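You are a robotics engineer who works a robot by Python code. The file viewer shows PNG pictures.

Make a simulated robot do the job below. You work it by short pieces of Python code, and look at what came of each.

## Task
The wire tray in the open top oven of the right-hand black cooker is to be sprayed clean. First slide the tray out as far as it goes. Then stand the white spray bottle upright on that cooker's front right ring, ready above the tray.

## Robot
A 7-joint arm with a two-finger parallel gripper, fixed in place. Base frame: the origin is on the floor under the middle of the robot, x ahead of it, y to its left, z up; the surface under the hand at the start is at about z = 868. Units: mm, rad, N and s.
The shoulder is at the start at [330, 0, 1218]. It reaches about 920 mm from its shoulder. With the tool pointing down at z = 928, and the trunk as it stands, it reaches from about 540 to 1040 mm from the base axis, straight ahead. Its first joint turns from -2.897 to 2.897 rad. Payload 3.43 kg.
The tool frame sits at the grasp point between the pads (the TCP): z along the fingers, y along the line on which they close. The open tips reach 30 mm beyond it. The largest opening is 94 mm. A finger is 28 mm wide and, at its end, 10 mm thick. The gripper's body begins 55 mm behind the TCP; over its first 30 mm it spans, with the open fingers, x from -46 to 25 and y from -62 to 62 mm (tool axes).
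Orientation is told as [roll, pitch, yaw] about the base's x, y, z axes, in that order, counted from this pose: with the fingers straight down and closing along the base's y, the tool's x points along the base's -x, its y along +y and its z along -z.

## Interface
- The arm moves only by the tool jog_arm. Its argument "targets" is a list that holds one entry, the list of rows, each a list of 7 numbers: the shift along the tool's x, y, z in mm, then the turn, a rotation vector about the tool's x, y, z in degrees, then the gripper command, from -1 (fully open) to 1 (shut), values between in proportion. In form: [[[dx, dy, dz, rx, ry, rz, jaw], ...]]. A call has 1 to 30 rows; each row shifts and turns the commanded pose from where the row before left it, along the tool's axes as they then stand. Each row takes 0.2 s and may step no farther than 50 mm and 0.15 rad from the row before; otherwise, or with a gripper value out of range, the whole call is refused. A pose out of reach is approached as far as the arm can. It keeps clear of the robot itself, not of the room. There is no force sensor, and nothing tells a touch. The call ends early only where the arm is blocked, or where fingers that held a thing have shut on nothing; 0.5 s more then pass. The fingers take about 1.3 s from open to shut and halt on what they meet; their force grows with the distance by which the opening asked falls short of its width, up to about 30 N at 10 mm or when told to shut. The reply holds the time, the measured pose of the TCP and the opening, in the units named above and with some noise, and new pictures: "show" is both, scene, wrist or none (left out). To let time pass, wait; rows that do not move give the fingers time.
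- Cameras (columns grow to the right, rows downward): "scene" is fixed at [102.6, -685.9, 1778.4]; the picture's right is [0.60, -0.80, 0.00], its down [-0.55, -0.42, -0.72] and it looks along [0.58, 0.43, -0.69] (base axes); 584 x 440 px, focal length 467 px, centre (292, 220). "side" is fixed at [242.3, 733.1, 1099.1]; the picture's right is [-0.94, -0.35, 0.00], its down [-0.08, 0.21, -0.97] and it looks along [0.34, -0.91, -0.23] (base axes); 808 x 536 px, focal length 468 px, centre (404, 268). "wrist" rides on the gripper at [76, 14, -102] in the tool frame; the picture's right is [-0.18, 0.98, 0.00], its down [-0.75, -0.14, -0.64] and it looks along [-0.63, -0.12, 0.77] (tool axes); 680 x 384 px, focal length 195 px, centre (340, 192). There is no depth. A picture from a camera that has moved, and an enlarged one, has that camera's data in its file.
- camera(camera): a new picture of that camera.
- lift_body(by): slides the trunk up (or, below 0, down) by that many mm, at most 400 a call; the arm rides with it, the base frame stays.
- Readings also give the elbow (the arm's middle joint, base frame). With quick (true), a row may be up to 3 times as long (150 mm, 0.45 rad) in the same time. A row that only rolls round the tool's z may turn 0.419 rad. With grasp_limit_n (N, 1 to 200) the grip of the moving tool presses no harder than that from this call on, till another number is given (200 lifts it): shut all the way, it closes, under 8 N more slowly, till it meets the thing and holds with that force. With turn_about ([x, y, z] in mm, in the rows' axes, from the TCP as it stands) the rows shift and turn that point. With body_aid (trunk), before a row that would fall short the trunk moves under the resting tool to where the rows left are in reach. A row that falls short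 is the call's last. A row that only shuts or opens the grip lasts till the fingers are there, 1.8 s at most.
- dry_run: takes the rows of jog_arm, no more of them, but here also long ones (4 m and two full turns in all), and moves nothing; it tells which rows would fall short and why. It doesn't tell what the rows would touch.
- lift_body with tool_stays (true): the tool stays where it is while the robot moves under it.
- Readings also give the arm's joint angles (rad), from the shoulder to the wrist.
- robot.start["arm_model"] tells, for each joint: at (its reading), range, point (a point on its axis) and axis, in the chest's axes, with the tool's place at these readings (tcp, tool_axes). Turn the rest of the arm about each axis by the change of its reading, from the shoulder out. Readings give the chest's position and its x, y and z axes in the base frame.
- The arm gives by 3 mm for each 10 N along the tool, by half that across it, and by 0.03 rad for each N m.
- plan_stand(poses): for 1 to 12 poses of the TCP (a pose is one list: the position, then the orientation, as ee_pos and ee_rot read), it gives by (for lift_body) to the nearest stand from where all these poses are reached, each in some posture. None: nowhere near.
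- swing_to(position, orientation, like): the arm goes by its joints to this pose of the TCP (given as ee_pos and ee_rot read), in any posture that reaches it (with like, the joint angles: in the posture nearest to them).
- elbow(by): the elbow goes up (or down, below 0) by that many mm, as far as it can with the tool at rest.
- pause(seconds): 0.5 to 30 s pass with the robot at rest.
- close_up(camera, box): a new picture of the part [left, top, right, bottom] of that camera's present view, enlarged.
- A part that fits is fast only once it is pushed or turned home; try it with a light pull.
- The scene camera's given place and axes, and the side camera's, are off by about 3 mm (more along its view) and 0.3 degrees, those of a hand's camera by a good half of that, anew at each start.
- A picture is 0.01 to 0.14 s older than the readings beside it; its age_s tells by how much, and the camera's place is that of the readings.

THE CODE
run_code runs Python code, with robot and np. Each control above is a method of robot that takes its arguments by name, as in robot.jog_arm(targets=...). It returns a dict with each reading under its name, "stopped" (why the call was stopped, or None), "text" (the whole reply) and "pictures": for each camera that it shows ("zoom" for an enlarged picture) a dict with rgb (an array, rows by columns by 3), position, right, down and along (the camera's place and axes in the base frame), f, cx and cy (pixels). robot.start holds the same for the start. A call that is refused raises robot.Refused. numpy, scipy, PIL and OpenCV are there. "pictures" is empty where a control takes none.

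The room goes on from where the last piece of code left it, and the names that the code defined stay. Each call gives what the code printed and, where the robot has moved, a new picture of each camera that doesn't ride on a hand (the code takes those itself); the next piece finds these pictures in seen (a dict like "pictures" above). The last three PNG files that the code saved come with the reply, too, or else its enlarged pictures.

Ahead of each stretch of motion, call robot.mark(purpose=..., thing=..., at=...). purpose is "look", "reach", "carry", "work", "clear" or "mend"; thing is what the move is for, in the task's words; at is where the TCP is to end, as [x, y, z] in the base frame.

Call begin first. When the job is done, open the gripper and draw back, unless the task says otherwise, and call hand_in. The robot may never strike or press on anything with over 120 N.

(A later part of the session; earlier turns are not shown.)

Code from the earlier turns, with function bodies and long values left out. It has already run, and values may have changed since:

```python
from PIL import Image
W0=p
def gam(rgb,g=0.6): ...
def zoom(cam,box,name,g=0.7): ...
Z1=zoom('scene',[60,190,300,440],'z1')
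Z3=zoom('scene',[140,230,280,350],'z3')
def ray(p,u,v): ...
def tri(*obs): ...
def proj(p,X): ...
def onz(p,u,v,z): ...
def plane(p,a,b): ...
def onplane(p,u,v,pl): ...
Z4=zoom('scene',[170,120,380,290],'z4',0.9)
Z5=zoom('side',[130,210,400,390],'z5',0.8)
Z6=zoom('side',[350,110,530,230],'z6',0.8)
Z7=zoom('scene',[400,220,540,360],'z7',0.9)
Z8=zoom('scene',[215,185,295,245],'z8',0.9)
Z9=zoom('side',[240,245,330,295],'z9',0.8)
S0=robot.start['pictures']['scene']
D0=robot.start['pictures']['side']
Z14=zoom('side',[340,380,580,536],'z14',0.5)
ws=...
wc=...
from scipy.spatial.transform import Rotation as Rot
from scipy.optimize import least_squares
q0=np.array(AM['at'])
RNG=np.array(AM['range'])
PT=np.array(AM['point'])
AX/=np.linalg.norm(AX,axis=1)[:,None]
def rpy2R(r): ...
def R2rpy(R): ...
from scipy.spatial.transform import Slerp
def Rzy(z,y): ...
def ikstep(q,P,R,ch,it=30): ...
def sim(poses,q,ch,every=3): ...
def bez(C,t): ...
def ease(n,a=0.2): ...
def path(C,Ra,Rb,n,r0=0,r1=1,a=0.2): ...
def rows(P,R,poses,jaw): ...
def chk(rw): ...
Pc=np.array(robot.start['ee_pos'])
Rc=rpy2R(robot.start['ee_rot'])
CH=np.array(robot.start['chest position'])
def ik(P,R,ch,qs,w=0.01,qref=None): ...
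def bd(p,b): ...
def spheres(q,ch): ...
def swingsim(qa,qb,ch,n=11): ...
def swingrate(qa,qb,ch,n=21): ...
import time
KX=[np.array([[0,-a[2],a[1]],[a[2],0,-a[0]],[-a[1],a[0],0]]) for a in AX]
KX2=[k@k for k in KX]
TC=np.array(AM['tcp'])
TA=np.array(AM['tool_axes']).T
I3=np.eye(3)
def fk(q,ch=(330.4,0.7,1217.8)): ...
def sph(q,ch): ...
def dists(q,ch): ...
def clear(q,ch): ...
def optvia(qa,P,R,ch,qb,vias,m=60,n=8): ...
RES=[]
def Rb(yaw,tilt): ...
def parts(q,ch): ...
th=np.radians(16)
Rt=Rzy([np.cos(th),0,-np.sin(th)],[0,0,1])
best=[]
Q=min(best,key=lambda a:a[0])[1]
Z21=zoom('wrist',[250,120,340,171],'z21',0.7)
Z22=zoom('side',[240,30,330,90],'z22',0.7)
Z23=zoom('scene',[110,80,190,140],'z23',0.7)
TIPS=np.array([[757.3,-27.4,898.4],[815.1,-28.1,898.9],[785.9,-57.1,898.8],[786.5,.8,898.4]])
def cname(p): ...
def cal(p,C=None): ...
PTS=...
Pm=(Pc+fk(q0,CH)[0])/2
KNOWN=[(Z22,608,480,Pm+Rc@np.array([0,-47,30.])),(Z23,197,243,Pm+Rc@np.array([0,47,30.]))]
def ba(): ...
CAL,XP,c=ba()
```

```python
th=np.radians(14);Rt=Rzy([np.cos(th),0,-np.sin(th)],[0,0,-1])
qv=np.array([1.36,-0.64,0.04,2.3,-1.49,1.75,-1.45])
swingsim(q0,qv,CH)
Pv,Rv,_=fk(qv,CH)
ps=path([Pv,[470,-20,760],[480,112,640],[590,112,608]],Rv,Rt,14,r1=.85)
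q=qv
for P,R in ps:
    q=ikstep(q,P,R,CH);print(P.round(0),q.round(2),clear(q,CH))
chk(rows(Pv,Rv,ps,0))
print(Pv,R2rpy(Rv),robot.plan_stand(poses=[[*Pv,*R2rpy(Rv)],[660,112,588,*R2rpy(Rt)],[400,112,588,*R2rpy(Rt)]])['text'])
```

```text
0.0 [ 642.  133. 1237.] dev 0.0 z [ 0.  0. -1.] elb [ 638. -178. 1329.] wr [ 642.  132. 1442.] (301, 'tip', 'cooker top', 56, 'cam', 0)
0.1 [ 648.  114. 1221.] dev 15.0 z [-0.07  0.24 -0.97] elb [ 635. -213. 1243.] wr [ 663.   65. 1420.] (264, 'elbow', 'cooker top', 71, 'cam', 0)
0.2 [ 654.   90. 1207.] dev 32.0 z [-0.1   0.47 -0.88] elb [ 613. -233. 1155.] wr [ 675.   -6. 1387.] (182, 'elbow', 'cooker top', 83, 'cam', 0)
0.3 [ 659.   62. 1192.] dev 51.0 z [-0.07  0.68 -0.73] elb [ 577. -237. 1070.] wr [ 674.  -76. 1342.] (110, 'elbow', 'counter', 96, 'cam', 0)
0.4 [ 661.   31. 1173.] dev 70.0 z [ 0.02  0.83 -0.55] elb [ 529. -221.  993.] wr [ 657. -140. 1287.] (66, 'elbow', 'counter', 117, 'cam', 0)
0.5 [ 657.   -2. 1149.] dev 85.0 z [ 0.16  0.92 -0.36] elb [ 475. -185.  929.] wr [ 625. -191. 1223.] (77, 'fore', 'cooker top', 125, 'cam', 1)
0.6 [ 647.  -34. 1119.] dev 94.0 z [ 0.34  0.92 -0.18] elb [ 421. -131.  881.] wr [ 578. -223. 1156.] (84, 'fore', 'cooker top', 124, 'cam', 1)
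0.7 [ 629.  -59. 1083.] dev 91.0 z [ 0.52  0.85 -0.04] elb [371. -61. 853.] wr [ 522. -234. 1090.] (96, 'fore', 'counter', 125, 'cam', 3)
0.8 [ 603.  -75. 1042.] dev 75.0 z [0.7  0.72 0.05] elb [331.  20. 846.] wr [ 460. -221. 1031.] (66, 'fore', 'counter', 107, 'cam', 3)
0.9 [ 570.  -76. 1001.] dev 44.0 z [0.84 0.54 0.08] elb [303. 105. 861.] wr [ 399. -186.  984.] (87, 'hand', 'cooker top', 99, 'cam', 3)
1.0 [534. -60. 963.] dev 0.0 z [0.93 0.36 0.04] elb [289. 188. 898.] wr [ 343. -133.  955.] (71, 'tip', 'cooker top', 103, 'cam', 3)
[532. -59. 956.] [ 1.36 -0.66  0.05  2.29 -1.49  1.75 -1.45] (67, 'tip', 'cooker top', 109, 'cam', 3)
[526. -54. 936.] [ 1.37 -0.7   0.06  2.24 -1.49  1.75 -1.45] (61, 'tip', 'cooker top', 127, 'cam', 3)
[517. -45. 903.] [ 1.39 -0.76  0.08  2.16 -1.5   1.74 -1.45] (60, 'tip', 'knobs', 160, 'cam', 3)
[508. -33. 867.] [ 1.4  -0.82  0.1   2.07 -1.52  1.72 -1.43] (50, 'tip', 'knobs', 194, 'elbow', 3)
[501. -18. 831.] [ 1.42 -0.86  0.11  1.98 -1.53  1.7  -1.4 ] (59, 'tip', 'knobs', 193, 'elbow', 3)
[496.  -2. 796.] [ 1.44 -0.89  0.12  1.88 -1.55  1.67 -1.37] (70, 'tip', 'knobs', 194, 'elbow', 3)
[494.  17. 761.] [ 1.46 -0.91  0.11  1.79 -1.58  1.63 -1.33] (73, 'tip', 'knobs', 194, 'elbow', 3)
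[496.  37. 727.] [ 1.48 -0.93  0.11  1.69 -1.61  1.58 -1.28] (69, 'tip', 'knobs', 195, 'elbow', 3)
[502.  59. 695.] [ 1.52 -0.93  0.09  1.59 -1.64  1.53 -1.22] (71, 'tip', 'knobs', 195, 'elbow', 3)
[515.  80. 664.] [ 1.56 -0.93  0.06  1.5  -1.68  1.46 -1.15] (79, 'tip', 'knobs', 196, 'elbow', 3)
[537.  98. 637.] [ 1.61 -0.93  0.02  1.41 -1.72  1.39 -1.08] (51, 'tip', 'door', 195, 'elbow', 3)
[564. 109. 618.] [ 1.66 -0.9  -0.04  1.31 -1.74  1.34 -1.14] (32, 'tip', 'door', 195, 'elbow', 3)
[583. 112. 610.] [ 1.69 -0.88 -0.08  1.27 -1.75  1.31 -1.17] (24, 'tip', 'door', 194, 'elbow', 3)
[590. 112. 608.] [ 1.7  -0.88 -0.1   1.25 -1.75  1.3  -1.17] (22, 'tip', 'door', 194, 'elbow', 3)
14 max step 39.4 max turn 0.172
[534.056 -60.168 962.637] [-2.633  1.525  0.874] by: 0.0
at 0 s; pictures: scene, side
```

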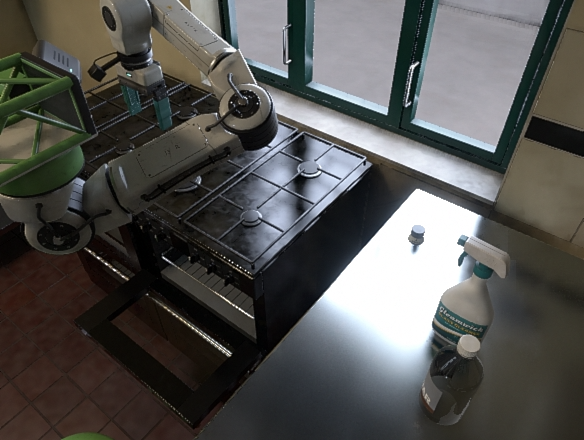

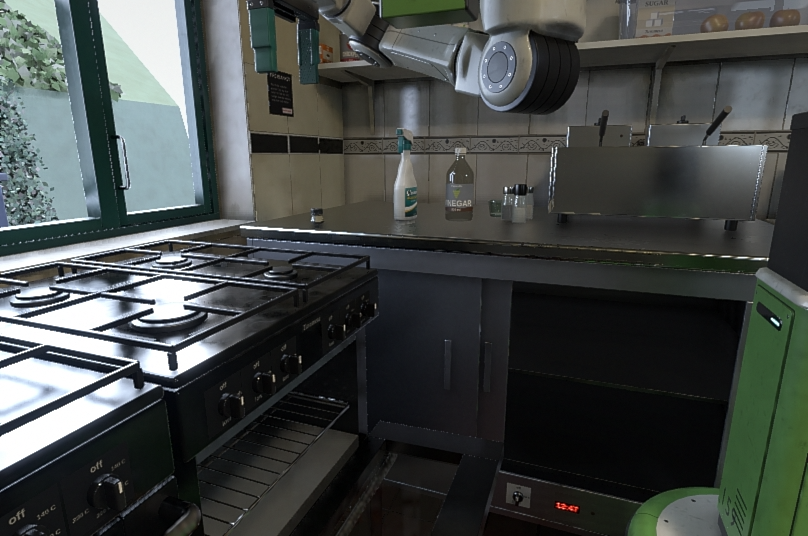

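```python
t=robot.plan_stand(poses=[[*(CH+870*Rv[:,2]),*R2rpy(Rv)]]);print(t['text'])
def upd(r,show=True):
    global Pn,Rn,qn,CHn,last
    last=r;Pn=np.array(r['ee_pos']);Rn=rpy2R(r['ee_rot']);qn=np.array(r['joint angles']);CHn=np.array(r['chest position'])
    if show:print('t',r['clock'],'P',Pn,'z',Rn[:,2],'y',Rn[:,1],'w',r['width'],'\n q',qn,'elbow',r['elbow'],'chest',CHn,'stopped',r['stopped'],clear(qn,CHn))
if t['by'] is not None:
    robot.mark(purpose='reach',thing='wire tray',at=[660,112,588])
    upd(robot.swing_to(position=Pv.tolist(),orientation=R2rpy(Rv).tolist(),like=qv.tolist()))
    W1=robot.camera(camera='wrist')['pictures']['wrist'];Image.fromarray(gam(W1['rgb'],.7)).resize((1360,768),Image.LANCZOS).save('w1.png')
```

```text
by: 0.0
Traceback (most recent call last):
  File "code21", line 9, in <module>
    upd(robot.swing_to(position=Pv.tolist(),orientation=R2rpy(Rv).tolist(),like=qv.tolist()))
        ~~~~~~~~~~~~~~^^^^^^^^^^^^^^^^^^^^^^^^^^^^^^^^^^^^^^^^^^^^^^^^^^^^^^^^^^^^^^^^^^^^^^
Refused: it found no way there; nothing moved
at 0 s; pictures: scene, side
```

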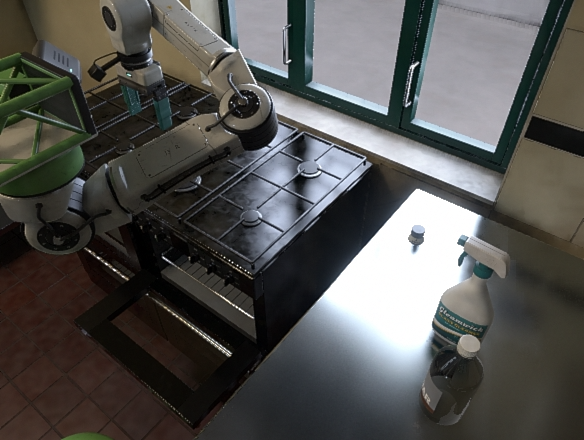

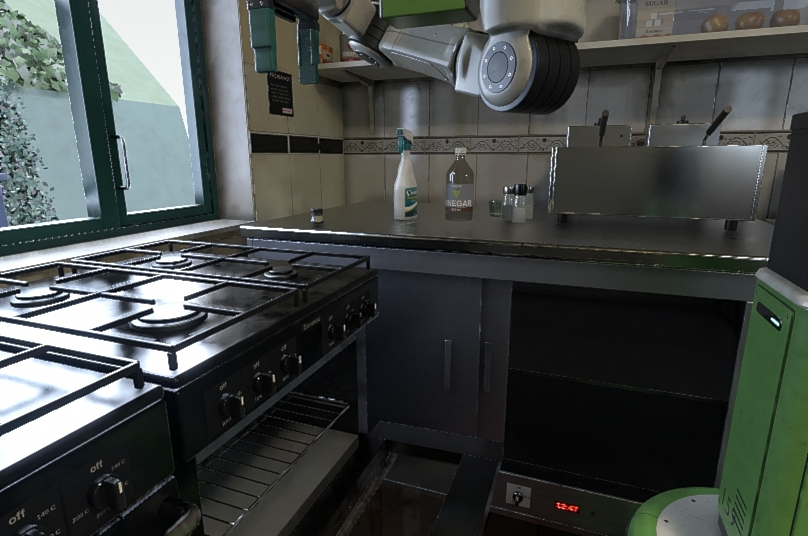

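```python
ps1=[fk(q0+(qv-q0)*s,CH)[:2] for s in np.linspace(0,1,17)[1:]]
rw=rows(Pc,Rc,ps1+ps,-1);chk(rw)
print(robot.dry_run(targets=[rw])['text'])
print(robot.dry_run(targets=[rw[:16]])['text'])
q=q0
for P,R in ps1+ps:
    q=ikstep(q,P,R,CH);print(P.round(0),q.round(2),fk(q,CH)[2][3].round(0),clear(q,CH))
```

```text
30 max step 39.4 max turn 0.2
every row is in reach
every row is in reach
[ 646.  121. 1227.] [ 0.7   1.72 -1.08  1.98 -1.14  1.81 -1.7 ] [ 630. -209. 1292.] (284, 'tip', 'cooker top', 66, 'cam', 0)
[ 650.  108. 1217.] [ 0.78  1.61 -1.05  2.   -1.13  1.75 -1.71] [ 616. -237. 1251.] (268, 'tip', 'cooker top', 75, 'cam', 0)
[ 654.   94. 1208.] [ 0.86  1.49 -1.03  2.03 -1.13  1.69 -1.71] [ 596. -261. 1208.] (226, 'elbow', 'counter', 82, 'cam', 0)
[ 657.   77. 1199.] [ 0.95  1.37 -1.02  2.05 -1.13  1.63 -1.72] [ 569. -280. 1163.] (178, 'elbow', 'counter', 89, 'cam', 0)
[ 660.   59. 1190.] [ 1.04  1.24 -1.01  2.07 -1.13  1.58 -1.72] [ 537. -292. 1117.] (129, 'elbow', 'counter', 99, 'cam', 0)
[ 661.   39. 1178.] [ 1.14  1.11 -1.02  2.1  -1.13  1.54 -1.72] [ 500. -296. 1069.] (83, 'elbow', 'counter', 111, 'cam', 0)
[ 660.   18. 1165.] [ 1.25  0.96 -1.03  2.12 -1.15  1.5  -1.71] [ 460. -289. 1023.] (42, 'elbow', 'counter', 126, 'cam', 0)
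[ 657.   -2. 1149.] [ 1.37  0.82 -1.05  2.14 -1.16  1.47 -1.69] [ 418. -270.  977.] (17, 'elbow', 'counter', 125, 'cam', 1)
[ 652.  -23. 1131.] [ 1.51  0.66 -1.09  2.16 -1.19  1.47 -1.67] [ 378. -237.  935.] (29, 'elbow', 'counter', 124, 'cam', 1)
[ 643.  -41. 1110.] [ 1.67  0.48 -1.13  2.18 -1.24  1.5  -1.63] [ 345. -187.  896.] (70, 'fore', 'counter', 125, 'cam', 1)
[ 632.  -57. 1087.] [ 1.89  0.27 -1.19  2.2  -1.3   1.58 -1.58] [ 329. -115.  864.] (90, 'fore', 'counter', 128, 'cam', 3)
[ 617.  -69. 1063.] [ 2.16 -0.06 -1.2   2.21 -1.42  1.83 -1.5 ] [363. -12. 847.] (77, 'fore', 'counter', 115, 'cam', 3)
[ 599.  -76. 1037.] [ 2.3  -0.4  -1.01  2.23 -1.56  2.15 -1.46] [438.  73. 868.] (65, 'fore', 'counter', 106, 'cam', 3)
[ 579.  -77. 1011.] [ 2.25 -0.53 -0.75  2.26 -1.61  2.24 -1.45] [454. 112. 884.] (75, 'elbow', 'knobs', 100, 'cam', 3)
[557. -72. 986.] [ 2.24 -0.64 -0.53  2.28 -1.66  2.31 -1.46] [465. 142. 901.] (71, 'elbow', 'knobs', 99, 'cam', 3)
[534. -60. 963.] [ 2.23 -0.73 -0.32  2.3  -1.7   2.35 -1.47] [474. 167. 917.] (71, 'tip', 'cooker top', 103, 'cam', 3)
[532. -59. 956.] [ 2.23 -0.74 -0.3   2.29 -1.71  2.36 -1.47] [475. 170. 919.] (67, 'tip', 'cooker top', 109, 'cam', 3)
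[526. -54. 936.] [ 2.22 -0.76 -0.23  2.24 -1.74  2.37 -1.49] [475. 177. 924.] (61, 'tip', 'cooker top', 127, 'cam', 3)
[517. -45. 903.] [ 2.21 -0.79 -0.13  2.17 -1.8   2.37 -1.51] [475. 188. 930.] (60, 'tip', 'knobs', 160, 'cam', 3)
[508. -33. 867.] [ 2.2  -0.81 -0.03  2.08 -1.87  2.36 -1.52] [474. 197. 936.] (50, 'tip', 'knobs', 180, 'elbow', 3)
[501. -18. 831.] [ 2.19 -0.83  0.05  1.99 -1.94  2.33 -1.53] [473. 204. 940.] (59, 'tip', 'knobs', 180, 'elbow', 3)
[496.  -2. 796.] [ 2.18 -0.84  0.12  1.9  -2.02  2.29 -1.52] [472. 210. 944.] (71, 'tip', 'knobs', 179, 'elbow', 3)
[494.  17. 761.] [ 2.18 -0.86  0.18  1.82 -2.09  2.24 -1.5 ] [472. 214. 947.] (73, 'tip', 'knobs', 179, 'elbow', 3)
[496.  37. 727.] [ 2.19 -0.86  0.22  1.73 -2.16  2.18 -1.47] [473. 216. 950.] (69, 'tip', 'knobs', 179, 'elbow', 3)
[502.  59. 695.] [ 2.2  -0.87  0.26  1.64 -2.23  2.1  -1.43] [477. 216. 952.] (71, 'tip', 'knobs', 178, 'elbow', 3)
[515.  80. 664.] [ 2.23 -0.88  0.28  1.55 -2.3   2.02 -1.39] [484. 215. 954.] (76, 'elbow', 'cooker top', 178, 'elbow', 3)
[537.  98. 637.] [ 2.27 -0.89  0.28  1.47 -2.37  1.92 -1.33] [494. 211. 957.] (51, 'tip', 'door', 177, 'elbow', 3)
[564. 109. 618.] [ 2.29 -0.89  0.26  1.38 -2.4   1.83 -1.39] [498. 207. 957.] (32, 'tip', 'door', 176, 'elbow', 3)
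[583. 112. 610.] [ 2.31 -0.89  0.23  1.33 -2.41  1.79 -1.41] [502. 203. 957.] (24, 'tip', 'door', 176, 'elbow', 3)
[590. 112. 608.] [ 2.31 -0.89  0.22  1.32 -2.42  1.77 -1.42] [504. 202. 957.] (22, 'tip', 'door', 176, 'elbow', 3)
at 0 s; pictures: scene, side
```

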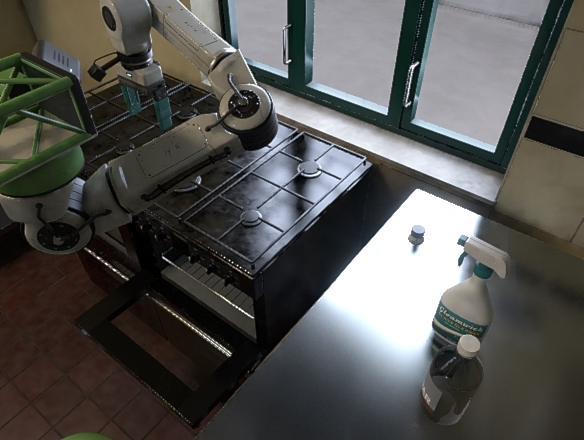

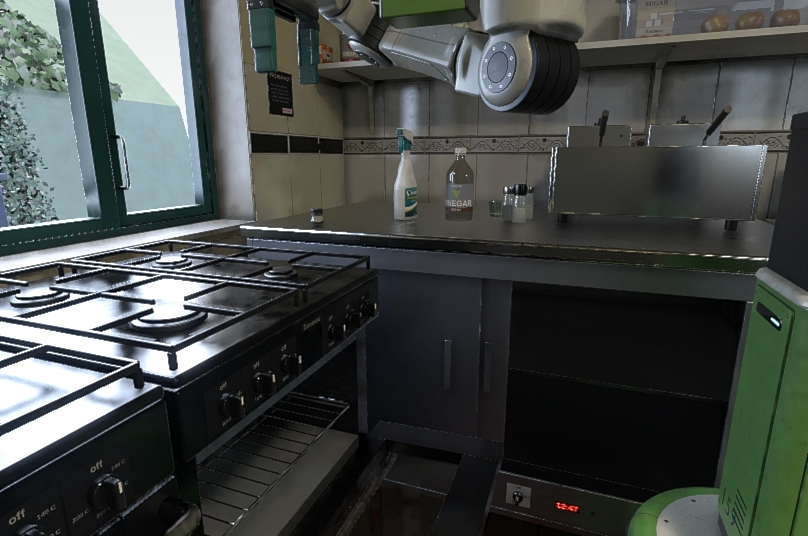

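```python
def rbez(Rs,t):
    Rs=list(Rs)
    while len(Rs)>1:Rs=[a@Rot.from_rotvec(t*Rot.from_matrix(a.T@b).as_rotvec()).as_matrix() for a,b in zip(Rs[:-1],Rs[1:])]
    return Rs[0]
def path2(C,Rs,n,a=0.12,k=330):
    ts=np.linspace(0,1,200);Ps=np.array([bez(C,t) for t in ts]);RR=Rot.from_matrix([rbez(Rs,t) for t in ts])
    d=np.maximum(np.linalg.norm(np.diff(Ps,axis=0),axis=1),k*(RR[:-1].inv()*RR[1:]).magnitude());L=np.r_[0,np.cumsum(d)]
    return [(bez(C,t),rbez(Rs,t)) for t in np.interp(ease(n,a)*L[-1],L,ts)]
Rt=Rzy([np.cos(th),0,-np.sin(th)],[0,0,1])
Rs=[Rc,Rzy([0,.85,-.5],[0,.5,.85]),Rzy([.6,.75,-.25],[0,0,1]),Rzy([.9,.35,-.24],[0,0,1]),Rt]
PS=path2([Pc,[640,-70,1180],[470,-150,930],[440,112,650],[590,112,608]],Rs,26)
rw=rows(Pc,Rc,PS,-1);chk(rw);print(robot.dry_run(targets=[rw])['text'])
ex=rows(*PS[-1],[(np.array([x,112,589.]),Rt) for x in(660,500,400,330)],0)
print(robot.dry_run(targets=[rw+ex])['text'])
q=q0
for P,R in PS:
    q=ikstep(q,P,R,CH);print(P.round(0),q.round(2),fk(q,CH)[2][3].round(0),clear(q,CH))
```

```text
26 max step 37.9 max turn 0.115
would fall short: row 15, 16, 17, 18, 19, 20, 21, 22, 23, 24, 25, 26 (row 15: joint 1, 7 at its end (1 is at the shoulder); short by 11.0 mm and 0.035 rad; another posture of the arm reaches the last pose; with body_aid the robot looks for a place from which the rows are in reach)
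would fall short: row 15, 16, 17, 18, 19, 20, 21, 22, 23, 24, 25, 26, 27, 28, 29, 30 (row 15: joint 1, 7 at its end (1 is at the shoulder); short by 11.0 mm and 0.035 rad; another posture of the arm reaches the last pose; with body_aid the robot looks for a place from which the rows are in reach)
[ 642.  129. 1234.] [ 0.64  1.81 -1.11  1.97 -1.15  1.86 -1.69] [ 636. -185. 1324.] (298, 'tip', 'cooker top', 56, 'cam', 0)
[ 641.  118. 1231.] [ 0.69  1.77 -1.08  2.   -1.15  1.84 -1.71] [ 629. -203. 1310.] (291, 'tip', 'cooker top', 55, 'cam', 0)
[ 640.  100. 1224.] [ 0.77  1.7  -1.04  2.05 -1.16  1.81 -1.74] [ 615. -231. 1283.] (280, 'tip', 'cooker top', 53, 'cam', 0)
[ 636.   78. 1213.] [ 0.87  1.59 -0.99  2.11 -1.18  1.77 -1.78] [ 593. -263. 1245.] (261, 'elbow', 'counter', 49, 'cam', 0)
[ 631.   56. 1199.] [ 0.97  1.47 -0.97  2.17 -1.2   1.74 -1.83] [ 564. -289. 1202.] (214, 'elbow', 'counter', 47, 'cam', 0)
[ 624.   34. 1182.] [ 1.08  1.34 -0.95  2.23 -1.22  1.71 -1.88] [ 529. -308. 1154.] (163, 'elbow', 'counter', 55, 'cam', 0)
[ 615.   14. 1161.] [ 1.2   1.19 -0.95  2.28 -1.24  1.7  -1.95] [ 488. -317. 1102.] (110, 'elbow', 'counter', 65, 'cam', 1)
[ 603.   -3. 1136.] [ 1.33  1.03 -0.98  2.33 -1.28  1.7  -2.02] [ 440. -311. 1045.] (55, 'elbow', 'counter', 66, 'cam', 1)
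[ 591.  -18. 1107.] [ 1.48  0.84 -1.02  2.37 -1.33  1.73 -2.12] [ 389. -286.  987.] (13, 'elbow', 'counter', 63, 'hand', 1)
[ 577.  -30. 1075.] [ 1.67  0.63 -1.09  2.4  -1.39  1.79 -2.23] [ 341. -235.  929.] (30, 'elbow', 'counter', 49, 'cam', 3)
[ 563.  -36. 1040.] [ 1.91  0.39 -1.19  2.41 -1.47  1.93 -2.36] [ 312. -154.  879.] (95, 'fore', 'counter', 48, 'cam', 3)
[ 549.  -39. 1005.] [ 2.32 -0.05 -1.31  2.4  -1.64  2.32 -2.55] [363. -18. 847.] (81, 'tip', 'cooker top', 70, 'cam', 3)
[537. -37. 969.] [ 2.36 -0.47 -0.93  2.4  -2.02  2.75 -3.02] [457.  83. 878.] (70, 'elbow', 'knobs', 95, 'hand', 3)
[526. -33. 933.] [ 2.12 -0.5  -0.58  2.36 -2.08  2.65 -3.23] [426. 119. 878.] (71, 'tip', 'knobs', 116, 'hand', 3)
[517. -25. 897.] [ 2.   -0.58 -0.34  2.31 -2.16  2.58 -3.44] [413. 153. 888.] (67, 'tip', 'knobs', 144, 'hand', 3)
[510. -14. 861.] [ 1.93 -0.65 -0.18  2.25 -2.21  2.49 -3.6 ] [406. 181. 901.] (74, 'tip', 'knobs', 174, 'hand', 3)
[504.  -1. 826.] [ 1.9  -0.71 -0.07  2.16 -2.24  2.39 -3.74] [403. 203. 913.] (64, 'tip', 'knobs', 192, 'elbow', 3)
[501.  13. 791.] [ 1.89 -0.77  0.01  2.07 -2.26  2.29 -3.85] [403. 220. 925.] (58, 'tip', 'knobs', 190, 'elbow', 3)
[501.  30. 757.] [ 1.9  -0.81  0.06  1.97 -2.27  2.19 -3.95] [406. 232. 936.] (58, 'tip', 'knobs', 189, 'elbow', 3)
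[504.  48. 724.] [ 1.91 -0.84  0.1   1.85 -2.27  2.09 -4.05] [411. 240. 944.] (56, 'tip', 'knobs', 188, 'elbow', 3)
[511.  66. 692.] [ 1.94 -0.86  0.13  1.73 -2.26  1.99 -4.15] [418. 243. 949.] (63, 'tip', 'knobs', 186, 'elbow', 3)
[524.  85. 661.] [ 1.98 -0.88  0.15  1.6  -2.25  1.89 -4.24] [428. 243. 953.] (75, 'tip', 'door', 184, 'elbow', 3)
[544. 101. 634.] [ 2.03 -0.89  0.15  1.46 -2.24  1.78 -4.34] [441. 240. 955.] (48, 'tip', 'door', 182, 'elbow', 3)
[568. 110. 617.] [ 2.08 -0.89  0.14  1.36 -2.22  1.7  -4.41] [454. 235. 956.] (31, 'tip', 'door', 180, 'elbow', 3)
[584. 112. 610.] [ 2.11 -0.9   0.13  1.3  -2.21  1.66 -4.44] [464. 231. 957.] (24, 'tip', 'door', 179, 'elbow', 3)
[590. 112. 608.] [ 2.13 -0.9   0.13  1.29 -2.21  1.64 -4.45] [467. 230. 958.] (22, 'tip', 'door', 179, 'elbow', 3)
at 0 s; pictures: scene, side
```

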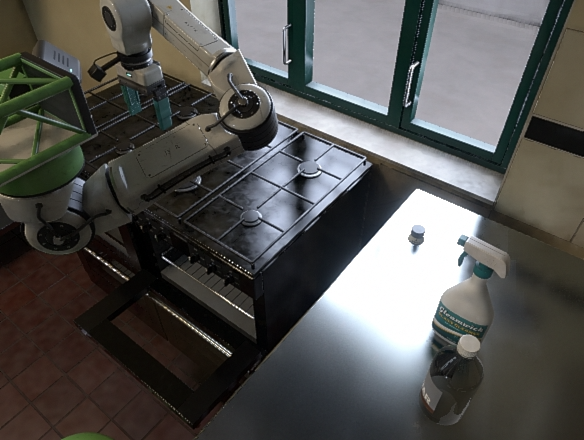

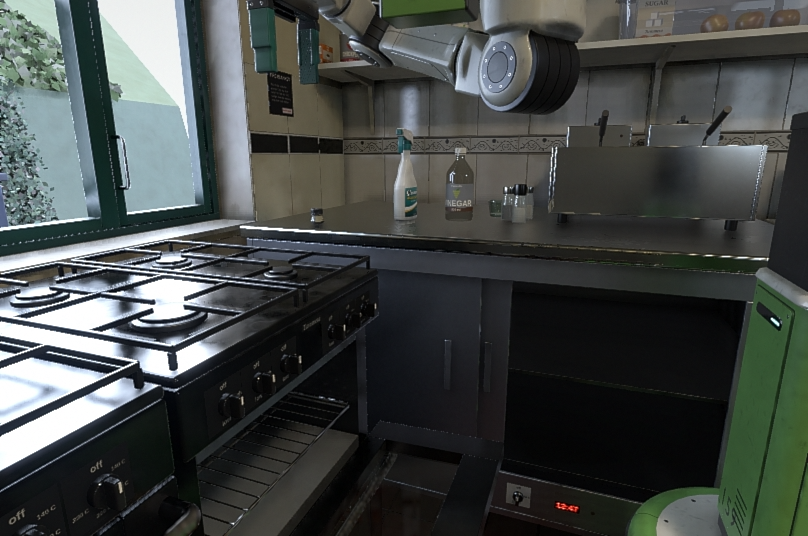

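```python
def fkJ(q,ch):
    R=I3;t=np.zeros(3);pts=[];ax=[]
    for i in range(7):
        pts.append(R@PT[i]+t);ax.append(R@AX[i]);d=q[i]-q0[i]
        Ri=I3+np.sin(d)*KX[i]+(1-np.cos(d))*KX2[i];t=t+R@(PT[i]-Ri@PT[i]);R=R@Ri
    p=R@TC+t;ax=np.array(ax)
    return p+ch,R@TA,np.vstack([np.cross(ax,p-np.array(pts)).T/300,ax.T])
def ikstep(q,P,R,ch,it=8):
    q=np.array(q,float)
    for _ in range(it):
        p,Rc_,J=fkJ(q,ch);e=np.r_[(P-p)/300,Rot.from_matrix(R@Rc_.T).as_rotvec()]
        q+=J.T@np.linalg.solve(J@J.T+1e-4*np.eye(6),e)
    return q
def optbez(qa,P,R,ch,ctrl,n=14,m=60,nf=25):
    def f(x):
        Q=[qa]+list(x.reshape(-1,7));r=[];pp,Rp,_=fk(qa,ch);q=qa
        for t in np.linspace(0,1,n+1)[1:]:
            qb=bez(Q,t);D,E,p,Rc_=dists(qb,ch);q2=ikstep(q,p,Rc_,ch,2);D2,E2,_,_=dists(q2,ch)
            r+=[np.linalg.norm(np.maximum(0,m-D))/15,np.linalg.norm(np.maximum(0,m-D2))/15,np.linalg.norm(np.maximum(0,55-E))/15,*((p-pp)/60),*((q2-q)*1.5),*(2*Rot.from_matrix(Rp.T@Rc_).as_rotvec()),*((q2-qb)*.3)]
            r+=list(5*np.maximum(0,np.maximum(RNG[:,0]+.15-q2,q2-RNG[:,1]+.15)))
            pp,Rp,q=p,Rc_,q2
        return np.array(r+list((P-p)/2)+list(100*Rot.from_matrix(R@Rc_.T).as_rotvec()))
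    s=least_squares(f,np.ravel(ctrl),max_nfev=nf);return [qa]+list(s.x.reshape(-1,7)),s.cost
def jpath(Q,ch,n,P=None,R=None,a=.1,k=330):
    ts=np.linspace(0,1,200);F=[fk(bez(Q,t),ch) for t in ts];Ps=np.array([f[0] for f in F]);RR=Rot.from_matrix([f[1] for f in F])
    d=np.maximum(np.linalg.norm(np.diff(Ps,axis=0),axis=1),k*(RR[:-1].inv()*RR[1:]).magnitude());L=np.r_[0,np.cumsum(d)]
    o=[fk(bez(Q,t),ch)[:2] for t in np.interp(ease(n,a)*L[-1],L,ts)]
    o=[(p,Rot.from_matrix(r).as_matrix()) for p,r in o]
    if P is not None:o[-1]=(np.array(P,float),R)
    return o
Rt=Rzy([np.cos(th),0,-np.sin(th)],[0,0,-1]);Ppre=np.array([590,112,608.])
t0=time.time()
QB,c=optbez(q0,Ppre,Rt,CH,[[0.9,0.3,-0.5,2.1,-1.2,1.5,-1.6],[1.1,-1.1,0.2,2.7,-1.3,1.7,-1.5],[1.6,-0.88,-0.1,1.25,-1.7,1.25,-1.17]]);print(c,time.time()-t0)
PS=jpath(QB,CH,30,Ppre,Rt);rw=rows(Pc,Rc,PS,-1);chk(rw);print(robot.dry_run(targets=[rw])['text'])
q=q0
for P,R in PS:
    q=ikstep(q,P,R,CH);print(P.round(0),R[:,2].round(2),q.round(2),fk(q,CH)[2][3].round(0),clear(q,CH))
```

```text
20.41136702443621 4.97484278678894
30 max step 48.4 max turn 0.185
every row is in reach
[ 642.  130. 1235.] [-0.01  0.03 -1.  ] [ 0.64  1.81 -1.1   1.96 -1.14  1.86 -1.7 ] [ 637. -185. 1322.] (298, 'tip', 'cooker top', 57, 'cam', 0)
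[ 644.  123. 1230.] [-0.02  0.12 -0.99] [ 0.68  1.74 -1.07  1.99 -1.15  1.83 -1.75] [ 632. -202. 1299.] (288, 'tip', 'cooker top', 60, 'cam', 0)
[ 645.  114. 1223.] [-0.04  0.26 -0.96] [ 0.75  1.63 -1.03  2.02 -1.16  1.78 -1.82] [ 622. -227. 1259.] (274, 'tip', 'cooker top', 63, 'cam', 0)
[ 644.  103. 1217.] [-0.06  0.43 -0.9 ] [ 0.82  1.49 -0.98  2.06 -1.16  1.71 -1.89] [ 606. -250. 1210.] (230, 'elbow', 'counter', 63, 'cam', 0)
[ 641.   93. 1213.] [-0.07  0.59 -0.8 ] [ 0.89  1.35 -0.94  2.1  -1.15  1.65 -1.96] [ 585. -265. 1158.] (177, 'elbow', 'counter', 65, 'cam', 0)
[ 638.   83. 1209.] [-0.07  0.73 -0.68] [ 0.95  1.2  -0.91  2.13 -1.14  1.59 -2.02] [ 560. -271. 1106.] (126, 'elbow', 'counter', 71, 'cam', 0)
[ 634.   73. 1206.] [-0.05  0.84 -0.54] [ 1.01  1.05 -0.89  2.17 -1.12  1.54 -2.07] [ 531. -267. 1054.] (80, 'elbow', 'counter', 79, 'cam', 0)
[ 629.   62. 1202.] [-0.03  0.93 -0.38] [ 1.07  0.89 -0.88  2.19 -1.1   1.5  -2.11] [ 500. -252. 1003.] (48, 'elbow', 'counter', 88, 'cam', 1)
[ 623.   50. 1196.] [ 0.01  0.98 -0.21] [ 1.14  0.72 -0.88  2.22 -1.09  1.46 -2.14] [ 467. -227.  956.] (44, 'elbow', 'counter', 87, 'cam', 1)
[ 618.   39. 1188.] [ 0.05  1.   -0.04] [ 1.21  0.55 -0.88  2.24 -1.08  1.45 -2.15] [ 433. -190.  914.] (73, 'elbow', 'counter', 89, 'cam', 1)
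[ 612.   28. 1177.] [0.12 0.99 0.12] [ 1.29  0.37 -0.9   2.25 -1.07  1.45 -2.15] [ 401. -140.  880.] (77, 'fore', 'cooker top', 95, 'cam', 1)
[ 606.   17. 1162.] [0.19 0.95 0.27] [ 1.38  0.17 -0.9   2.26 -1.08  1.49 -2.11] [376. -79. 857.] (74, 'fore', 'cooker top', 86, 'cam', 3)
[ 600.    7. 1145.] [0.27 0.88 0.38] [ 1.47 -0.03 -0.87  2.26 -1.1   1.55 -2.05] [360.  -8. 847.] (62, 'fore', 'cooker top', 75, 'cam', 3)
[ 593.   -1. 1125.] [0.36 0.8  0.48] [ 1.53 -0.23 -0.8   2.26 -1.13  1.64 -1.98] [355.  61. 851.] (51, 'fore', 'cooker top', 68, 'cam', 3)
[ 585.   -8. 1101.] [0.46 0.71 0.53] [ 1.55 -0.4  -0.69  2.25 -1.16  1.71 -1.9 ] [352. 118. 865.] (52, 'fore', 'cooker top', 68, 'cam', 3)
[ 577.  -13. 1075.] [0.56 0.61 0.56] [ 1.56 -0.53 -0.57  2.23 -1.18  1.76 -1.84] [349. 162. 882.] (71, 'fore', 'knobs', 75, 'cam', 3)
[ 567.  -16. 1046.] [0.65 0.51 0.56] [ 1.56 -0.64 -0.44  2.21 -1.2   1.8  -1.79] [344. 195. 900.] (85, 'fore', 'knobs', 87, 'cam', 3)
[ 557.  -16. 1014.] [0.74 0.42 0.53] [ 1.56 -0.73 -0.33  2.18 -1.23  1.82 -1.75] [339. 222. 918.] (81, 'hand', 'cooker top', 105, 'cam', 3)
[546. -13. 980.] [0.82 0.33 0.48] [ 1.55 -0.81 -0.22  2.14 -1.27  1.83 -1.71] [334. 243. 935.] (84, 'hand', 'cooker top', 127, 'cam', 3)
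[534.  -7. 944.] [0.88 0.24 0.4 ] [ 1.55 -0.87 -0.12  2.09 -1.31  1.82 -1.68] [329. 261. 951.] (62, 'tip', 'cooker top', 154, 'cam', 3)
[522.   2. 907.] [0.94 0.17 0.31] [ 1.54 -0.93 -0.04  2.04 -1.36  1.8  -1.66] [325. 275. 966.] (62, 'tip', 'cooker top', 184, 'cam', 3)
[512.  16. 868.] [0.97 0.1  0.21] [ 1.55 -0.98  0.02  1.98 -1.42  1.77 -1.63] [322. 287. 979.] (48, 'tip', 'knobs', 196, 'elbow', 3)
[504.  34. 829.] [0.99 0.05 0.11] [ 1.55 -1.02  0.07  1.91 -1.48  1.73 -1.61] [322. 296. 991.] (58, 'tip', 'knobs', 196, 'elbow', 3)
[501.  54. 788.] [1.   0.01 0.01] [ 1.56 -1.04  0.09  1.82 -1.54  1.67 -1.57] [325. 302. 999.] (67, 'tip', 'knobs', 197, 'elbow', 3)
[505.  76. 748.] [ 1.   -0.02 -0.08] [ 1.59 -1.05  0.09  1.73 -1.61  1.6  -1.52] [ 332.  305. 1002.] (58, 'tip', 'knobs', 197, 'elbow', 3)
[518.  97. 707.] [ 0.99 -0.03 -0.15] [ 1.62 -1.04  0.07  1.62 -1.67  1.53 -1.45] [343. 302. 999.] (52, 'tip', 'knobs', 196, 'elbow', 3)
[541. 112. 667.] [ 0.98 -0.02 -0.21] [ 1.67 -1.01  0.03  1.49 -1.74  1.45 -1.36] [358. 293. 988.] (59, 'tip', 'cooker top', 195, 'elbow', 3)
[567. 116. 635.] [ 0.97 -0.01 -0.23] [ 1.72 -0.95 -0.02  1.37 -1.79  1.39 -1.27] [372. 278. 972.] (49, 'tip', 'door', 193, 'elbow', 3)
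[584. 114. 616.] [ 0.97 -0.   -0.24] [ 1.75 -0.91 -0.05  1.29 -1.82  1.36 -1.2 ] [380. 265. 960.] (30, 'tip', 'door', 192, 'elbow', 3)
[590. 112. 608.] [ 0.97  0.   -0.24] [ 1.77 -0.88 -0.06  1.25 -1.82  1.36 -1.19] [383. 258. 954.] (22, 'tip', 'door', 192, 'elbow', 3)
at 0 s; pictures: scene, side
```

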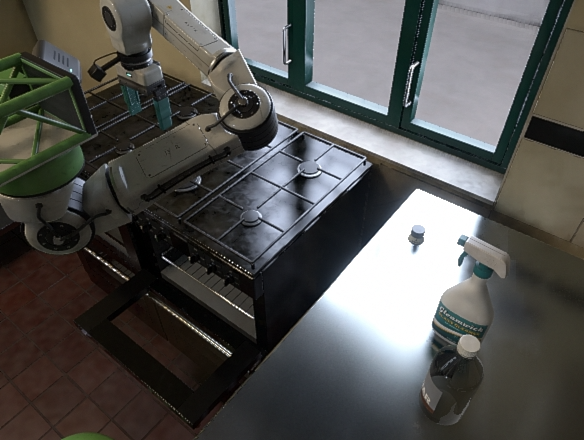

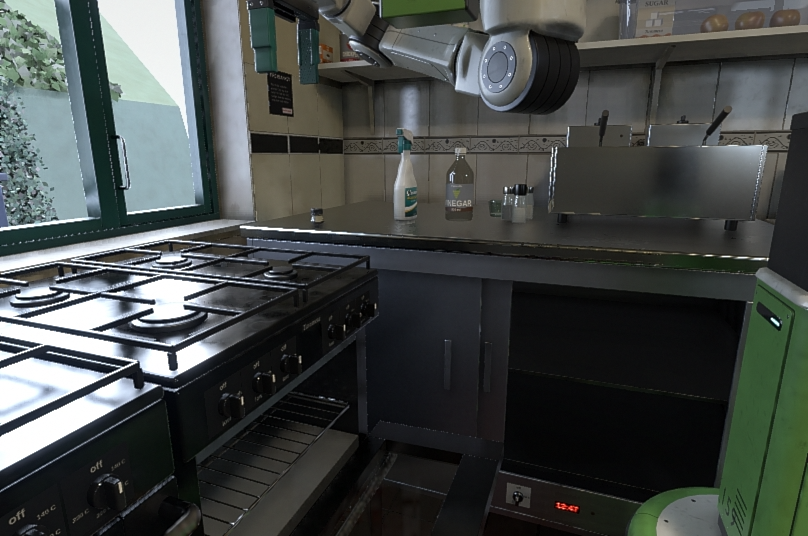

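```python
from scipy.ndimage import gaussian_filter1d
def resample(poses,step=42,turn=.135,sig=12,ramp=2):
    Ps=np.array([p for p,_ in poses]);RR=Rot.from_matrix([r for _,r in poses])
    def ln(Ps,RR):return np.r_[0,np.cumsum(1e-6+np.maximum(np.linalg.norm(np.diff(Ps,axis=0),axis=1)/step,(RR[:-1].inv()*RR[1:]).magnitude()/turn))]
    L=ln(Ps,RR);s=np.linspace(0,L[-1],300);Ps=np.array([np.interp(s,L,Ps[:,i]) for i in range(3)]).T;Qs=Slerp(L,RR)(s).as_quat()
    for i in range(1,len(Qs)):
        if Qs[i]@Qs[i-1]<0:Qs[i]*=-1
    def sm(A):
        if not sig:return A
        B=np.vstack([2*A[0]-A[:0:-1],A,2*A[-1]-A[-2::-1]]);return gaussian_filter1d(B,sig,axis=0)[len(A)-1:2*len(A)-1]
    Ps=sm(Ps);RR=Rot.from_quat(sm(Qs));L=ln(Ps,RR);n=int(np.ceil(L[-1]))+ramp
    s=np.minimum(ease(n,max(ramp,1e-3)/n)*L[-1],L[-1])
    return [(np.array([np.interp(x,L,Ps[:,i]) for i in range(3)]),Slerp(L,RR)(x).as_matrix()) for x in s]
qv=np.array([1.36,-0.68,0.0,2.25,-1.42,1.72,-1.48]);Pv,Rv,_=fk(qv,CH);Rv=Rot.from_matrix(Rv).as_matrix()
ps1=[fk(bez([q0,(q0+qv)/2+np.array([0,0,-.05,.08,.12,-.15,-.15]),qv],s),CH)[:2] for s in np.linspace(0,1,17)[1:]]
ps=path([Pv,[470,-20,760],[480,112,640],Ppre],Rv,Rt,14,r1=.9,a=.01)
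PS=resample([(Pc,Rc)]+ps1+ps)
rw=rows(Pc,Rc,PS,-1);chk(rw);print(robot.dry_run(targets=[rw[:30]])['text'])
print(robot.dry_run(targets=[rows(Pc,Rc,PS[1::2]+[(np.array([x,112,589.]),Rt) for x in(660,500,400,330)],0)])['text'])
q=q0
for i,(P,R) in enumerate(PS):
    q=ikstep(q,P,R,CH);print(i,P.round(0),R[:,2].round(2),q.round(2),fk(q,CH)[2][3].round(0),clear(q,CH))
```

```text
38 max step 40.9 max turn 0.132
every row is in reach
every row is in reach
0 [ 642.  131. 1234.] [-0.01  0.03 -1.  ] [ 0.64  1.81 -1.11  1.96 -1.14  1.86 -1.68] [ 637. -184. 1321.] (296, 'tip', 'cooker top', 57, 'cam', 0)
1 [ 642.  126. 1228.] [-0.05  0.12 -0.99] [ 0.68  1.74 -1.09  1.98 -1.13  1.82 -1.7 ] [ 633. -201. 1298.] (286, 'tip', 'cooker top', 61, 'cam', 0)
2 [ 642.  119. 1221.] [-0.09  0.24 -0.97] [ 0.73  1.65 -1.06  2.   -1.12  1.77 -1.71] [ 626. -222. 1265.] (274, 'tip', 'cooker top', 66, 'cam', 0)
3 [ 642.  111. 1215.] [-0.12  0.36 -0.92] [ 0.79  1.55 -1.04  2.02 -1.11  1.72 -1.73] [ 615. -240. 1231.] (254, 'elbow', 'counter', 70, 'cam', 0)
4 [ 642.  103. 1209.] [-0.14  0.48 -0.87] [ 0.85  1.46 -1.02  2.04 -1.1   1.68 -1.75] [ 600. -256. 1196.] (216, 'elbow', 'counter', 74, 'cam', 0)
5 [ 643.   93. 1204.] [-0.15  0.58 -0.8 ] [ 0.9   1.36 -1.01  2.06 -1.09  1.63 -1.76] [ 582. -268. 1161.] (179, 'elbow', 'counter', 77, 'cam', 0)
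6 [ 644.   82. 1199.] [-0.14  0.68 -0.72] [ 0.96  1.26 -1.    2.08 -1.09  1.59 -1.77] [ 561. -277. 1126.] (142, 'elbow', 'counter', 83, 'cam', 0)
7 [ 645.   70. 1194.] [-0.12  0.77 -0.63] [ 1.03  1.16 -0.99  2.1  -1.09  1.56 -1.78] [ 537. -282. 1090.] (107, 'elbow', 'counter', 90, 'cam', 0)
8 [ 645.   57. 1188.] [-0.08  0.84 -0.54] [ 1.09  1.06 -0.99  2.12 -1.09  1.53 -1.79] [ 512. -282. 1056.] (75, 'elbow', 'counter', 99, 'cam', 0)
9 [ 646.   44. 1181.] [-0.03  0.89 -0.44] [ 1.16  0.96 -1.    2.13 -1.09  1.5  -1.79] [ 484. -277. 1023.] (48, 'elbow', 'counter', 109, 'cam', 0)
10 [ 645.   30. 1173.] [ 0.02  0.94 -0.35] [ 1.24  0.86 -1.    2.15 -1.09  1.48 -1.78] [ 456. -266.  991.] (29, 'elbow', 'counter', 114, 'cam', 1)
11 [ 644.   16. 1164.] [ 0.09  0.96 -0.26] [ 1.32  0.75 -1.02  2.16 -1.1   1.47 -1.78] [ 429. -250.  960.] (25, 'elbow', 'counter', 112, 'cam', 1)
12 [ 642.    2. 1154.] [ 0.16  0.97 -0.17] [ 1.4   0.64 -1.03  2.17 -1.12  1.46 -1.76] [ 402. -227.  932.] (37, 'elbow', 'counter', 112, 'cam', 1)
13 [ 639.  -12. 1142.] [ 0.24  0.97 -0.09] [ 1.5   0.52 -1.05  2.18 -1.14  1.47 -1.74] [ 378. -197.  906.] (66, 'elbow', 'counter', 113, 'cam', 1)
14 [ 635.  -25. 1129.] [ 0.32  0.95 -0.01] [ 1.6   0.4  -1.07  2.19 -1.17  1.5  -1.71] [ 358. -160.  883.] (93, 'fore', 'counter', 115, 'cam', 1)
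15 [ 629.  -36. 1114.] [0.41 0.91 0.05] [ 1.72  0.26 -1.09  2.2  -1.21  1.55 -1.67] [ 347. -114.  864.] (95, 'fore', 'cooker top', 120, 'cam', 1)
16 [ 622.  -47. 1098.] [0.49 0.87 0.11] [ 1.85  0.09 -1.09  2.2  -1.27  1.64 -1.62] [348. -58. 850.] (90, 'fore', 'cooker top', 113, 'cam', 3)
17 [ 614.  -55. 1081.] [0.56 0.81 0.15] [ 1.96 -0.09 -1.04  2.21 -1.33  1.78 -1.56] [366.   2. 847.] (84, 'fore', 'counter', 106, 'cam', 3)
18 [ 605.  -62. 1064.] [0.64 0.75 0.18] [ 2.01 -0.26 -0.94  2.22 -1.39  1.91 -1.52] [388.  53. 854.] (75, 'fore', 'counter', 101, 'cam', 3)
19 [ 594.  -65. 1045.] [0.71 0.68 0.2 ] [ 2.02 -0.38 -0.8   2.22 -1.44  2.   -1.49] [404.  91. 864.] (75, 'fore', 'counter', 98, 'cam', 3)
20 [ 583.  -67. 1027.] [0.77 0.61 0.21] [ 2.03 -0.48 -0.67  2.23 -1.47  2.06 -1.47] [415. 121. 876.] (85, 'hand', 'cooker top', 97, 'cam', 3)
21 [ 570.  -65. 1008.] [0.82 0.53 0.21] [ 2.03 -0.56 -0.55  2.24 -1.51  2.11 -1.46] [423. 146. 887.] (84, 'hand', 'cooker top', 98, 'cam', 3)
22 [557. -61. 988.] [0.87 0.46 0.19] [ 2.03 -0.64 -0.42  2.24 -1.54  2.15 -1.45] [429. 167. 899.] (85, 'tip', 'cooker top', 104, 'cam', 3)
23 [545. -55. 966.] [0.9  0.39 0.18] [ 2.03 -0.7  -0.31  2.22 -1.57  2.18 -1.45] [433. 185. 911.] (67, 'tip', 'cooker top', 115, 'cam', 3)
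24 [533. -48. 941.] [0.93 0.33 0.16] [ 2.02 -0.75 -0.21  2.19 -1.6   2.2  -1.46] [436. 200. 921.] (56, 'tip', 'cooker top', 134, 'cam', 3)
25 [523. -41. 914.] [0.95 0.28 0.14] [ 2.02 -0.78 -0.12  2.13 -1.65  2.22 -1.46] [437. 210. 929.] (58, 'tip', 'cooker top', 160, 'cam', 3)
26 [515. -32. 884.] [0.96 0.24 0.12] [ 2.02 -0.81 -0.05  2.07 -1.69  2.22 -1.47] [436. 218. 935.] (48, 'tip', 'knobs', 184, 'elbow', 3)
27 [508. -22. 854.] [0.98 0.19 0.1 ] [ 2.01 -0.83  0.01  1.99 -1.74  2.21 -1.47] [435. 225. 939.] (48, 'tip', 'knobs', 184, 'elbow', 3)
28 [503. -10. 824.] [0.99 0.15 0.07] [ 2.01 -0.84  0.07  1.92 -1.79  2.18 -1.47] [434. 230. 943.] (56, 'tip', 'knobs', 184, 'elbow', 3)
29 [499.   3. 795.] [0.99 0.12 0.04] [ 2.   -0.85  0.11  1.84 -1.85  2.15 -1.47] [433. 234. 946.] (66, 'tip', 'knobs', 184, 'elbow', 3)
30 [498.  18. 766.] [1.   0.09 0.  ] [ 2.   -0.86  0.15  1.77 -1.9   2.12 -1.46] [433. 237. 949.] (72, 'tip', 'knobs', 184, 'elbow', 3)
31 [499.  34. 737.] [ 1.    0.06 -0.04] [ 2.01 -0.87  0.18  1.7  -1.96  2.07 -1.44] [434. 239. 951.] (68, 'tip', 'knobs', 183, 'elbow', 3)
32 [504.  50. 710.] [ 1.    0.04 -0.08] [ 2.02 -0.88  0.2   1.62 -2.01  2.01 -1.42] [437. 240. 953.] (66, 'tip', 'knobs', 183, 'elbow', 3)
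33 [513.  67. 683.] [ 0.99  0.02 -0.12] [ 2.04 -0.89  0.21  1.55 -2.07  1.95 -1.39] [442. 240. 955.] (69, 'tip', 'knobs', 182, 'elbow', 3)
34 [530.  84. 657.] [ 0.99  0.01 -0.17] [ 2.07 -0.89  0.2   1.47 -2.13  1.86 -1.36] [451. 238. 957.] (72, 'tip', 'door', 181, 'elbow', 3)
35 [558. 100. 631.] [ 0.98  0.   -0.21] [ 2.11 -0.9   0.18  1.39 -2.19  1.77 -1.33] [462. 233. 959.] (45, 'tip', 'door', 179, 'elbow', 3)
36 [582. 109. 613.] [ 0.97  0.   -0.23] [ 2.15 -0.9   0.15  1.32 -2.23  1.69 -1.33] [471. 228. 958.] (28, 'tip', 'door', 178, 'elbow', 3)
37 [590. 112. 608.] [ 0.97 -0.   -0.24] [ 2.16 -0.9   0.14  1.29 -2.25  1.67 -1.33] [474. 226. 958.] (22, 'tip', 'door', 178, 'elbow', 3)
at 0 s; pictures: scene, side
```

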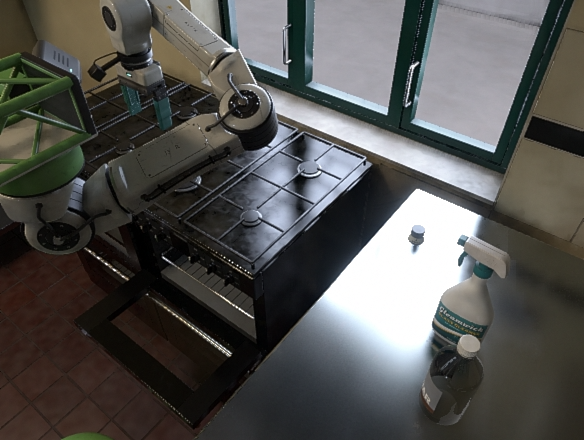

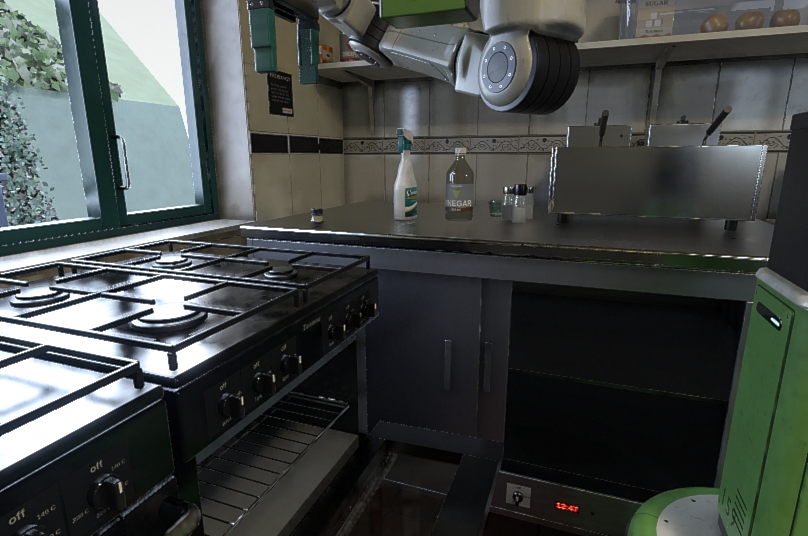

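```python
def go(poses,jaw,**kw):
    global Pc,Rc
    rw=rows(Pc,Rc,poses,jaw)
    r=robot.jog_arm(targets=[rw],**kw);upd(r)
    if r['stopped'] is None:Pc,Rc=poses[-1]
    print(' err',(Pn-poses[-1][0]).round(1),Rot.from_matrix(Rn@poses[-1][1].T).as_rotvec().round(3))
    return r
robot.mark(purpose='reach',thing='wire tray',at=[660,112,588])
r=go(PS[:9],-1);print(r['text'])
```

```text
t 2.2 P [ 645.    56.8 1188.6] z [-0.081  0.84  -0.537] y [0.344 0.529 0.776] w 94.1 
 q [ 1.171  1.157 -1.107  2.126 -1.021  1.415 -1.855] elbow [498.4, -305.8, 1084.0] chest [ 330.9   -0.4 1218.3] stopped None (95, 'elbow', 'counter', 99, 'cam', 0)
 err [-0.4 -0.6  0.7] [ 0.003 -0.001 -0.001]
clock: 2.2
ee_pos: [645.0, 56.8, 1188.6]
ee_rot: [0.965, 0.338, -0.13]
width: 94.1
joint angles: [1.171, 1.157, -1.107, 2.126, -1.021, 1.415, -1.855]
elbow: [498.4, -305.8, 1084.0]
joints allow a turn about the tool's z of: [4.014, -1.396]
trunk travel left (down, up): [-413.0, 197.0]
chest position: [330.9, -0.4, 1218.3]
chest axes: [[1.0, 0.0002, -0.0002], [-0.0002, 1.0, 0.0001], [0.0002, -0.0001, 1.0]]
at 2 s; pictures: scene, side
```

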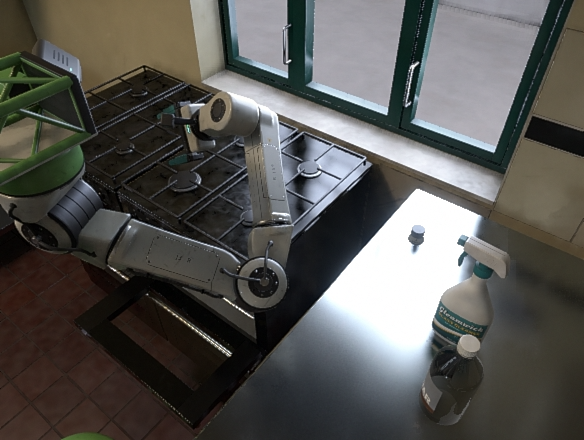

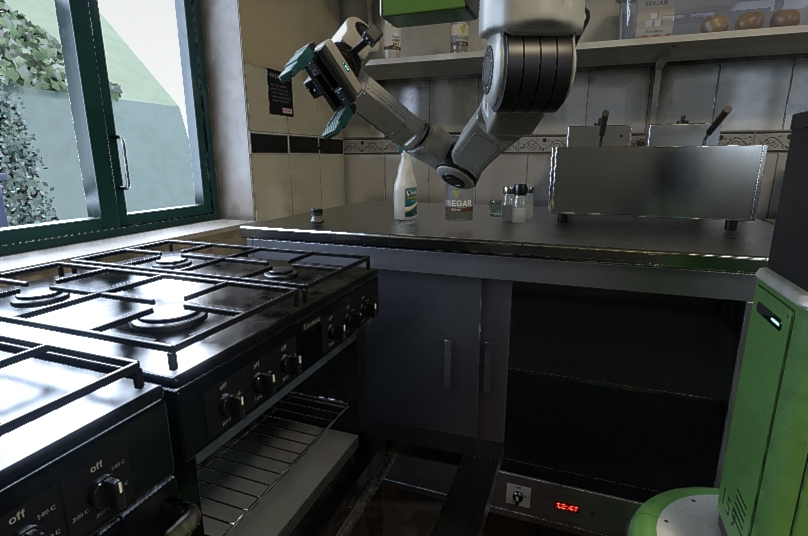

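```python
def J(w):return 1-2*w/94
rest=PS[9:];jw=[-1]*10+[J(50)]*(len(rest)-10)
d=robot.dry_run(targets=[rows(Pc,Rc,rest,jw)])['text'];print(d)
if d.startswith('every'):
    r=go(rest,jw)
    W2=robot.camera(camera='wrist')['pictures']['wrist'];Image.fromarray(gam(W2['rgb'],.7)).resize((1360,768),Image.LANCZOS).save('w2.png')
    print([2*proj(cal(W2),[673.5,y,585.3]) for y in(23.3,112.2,200)])
```

```text
every row is in reach
t 8.6 P [590.8 110.6 609. ] z [ 0.97  -0.    -0.241] y [-0.241 -0.001 -0.97 ] w 49.5 
 q [ 1.63  -0.871 -0.133  1.258 -1.682  1.244 -1.161] elbow [347.4, 257.3, 951.8] chest [ 328.7    0.3 1217.2] stopped None (24, 'tip', 'door', 195, 'elbow', 3)
 err [ 0.8 -1.4  1. ] [-0.001 -0.001  0.   ]
[array([638.151,  18.608]), array([682.89, 258.14]), array([707.29 , 388.778])]
at 9 s; pictures: scene, side, w2.png
```

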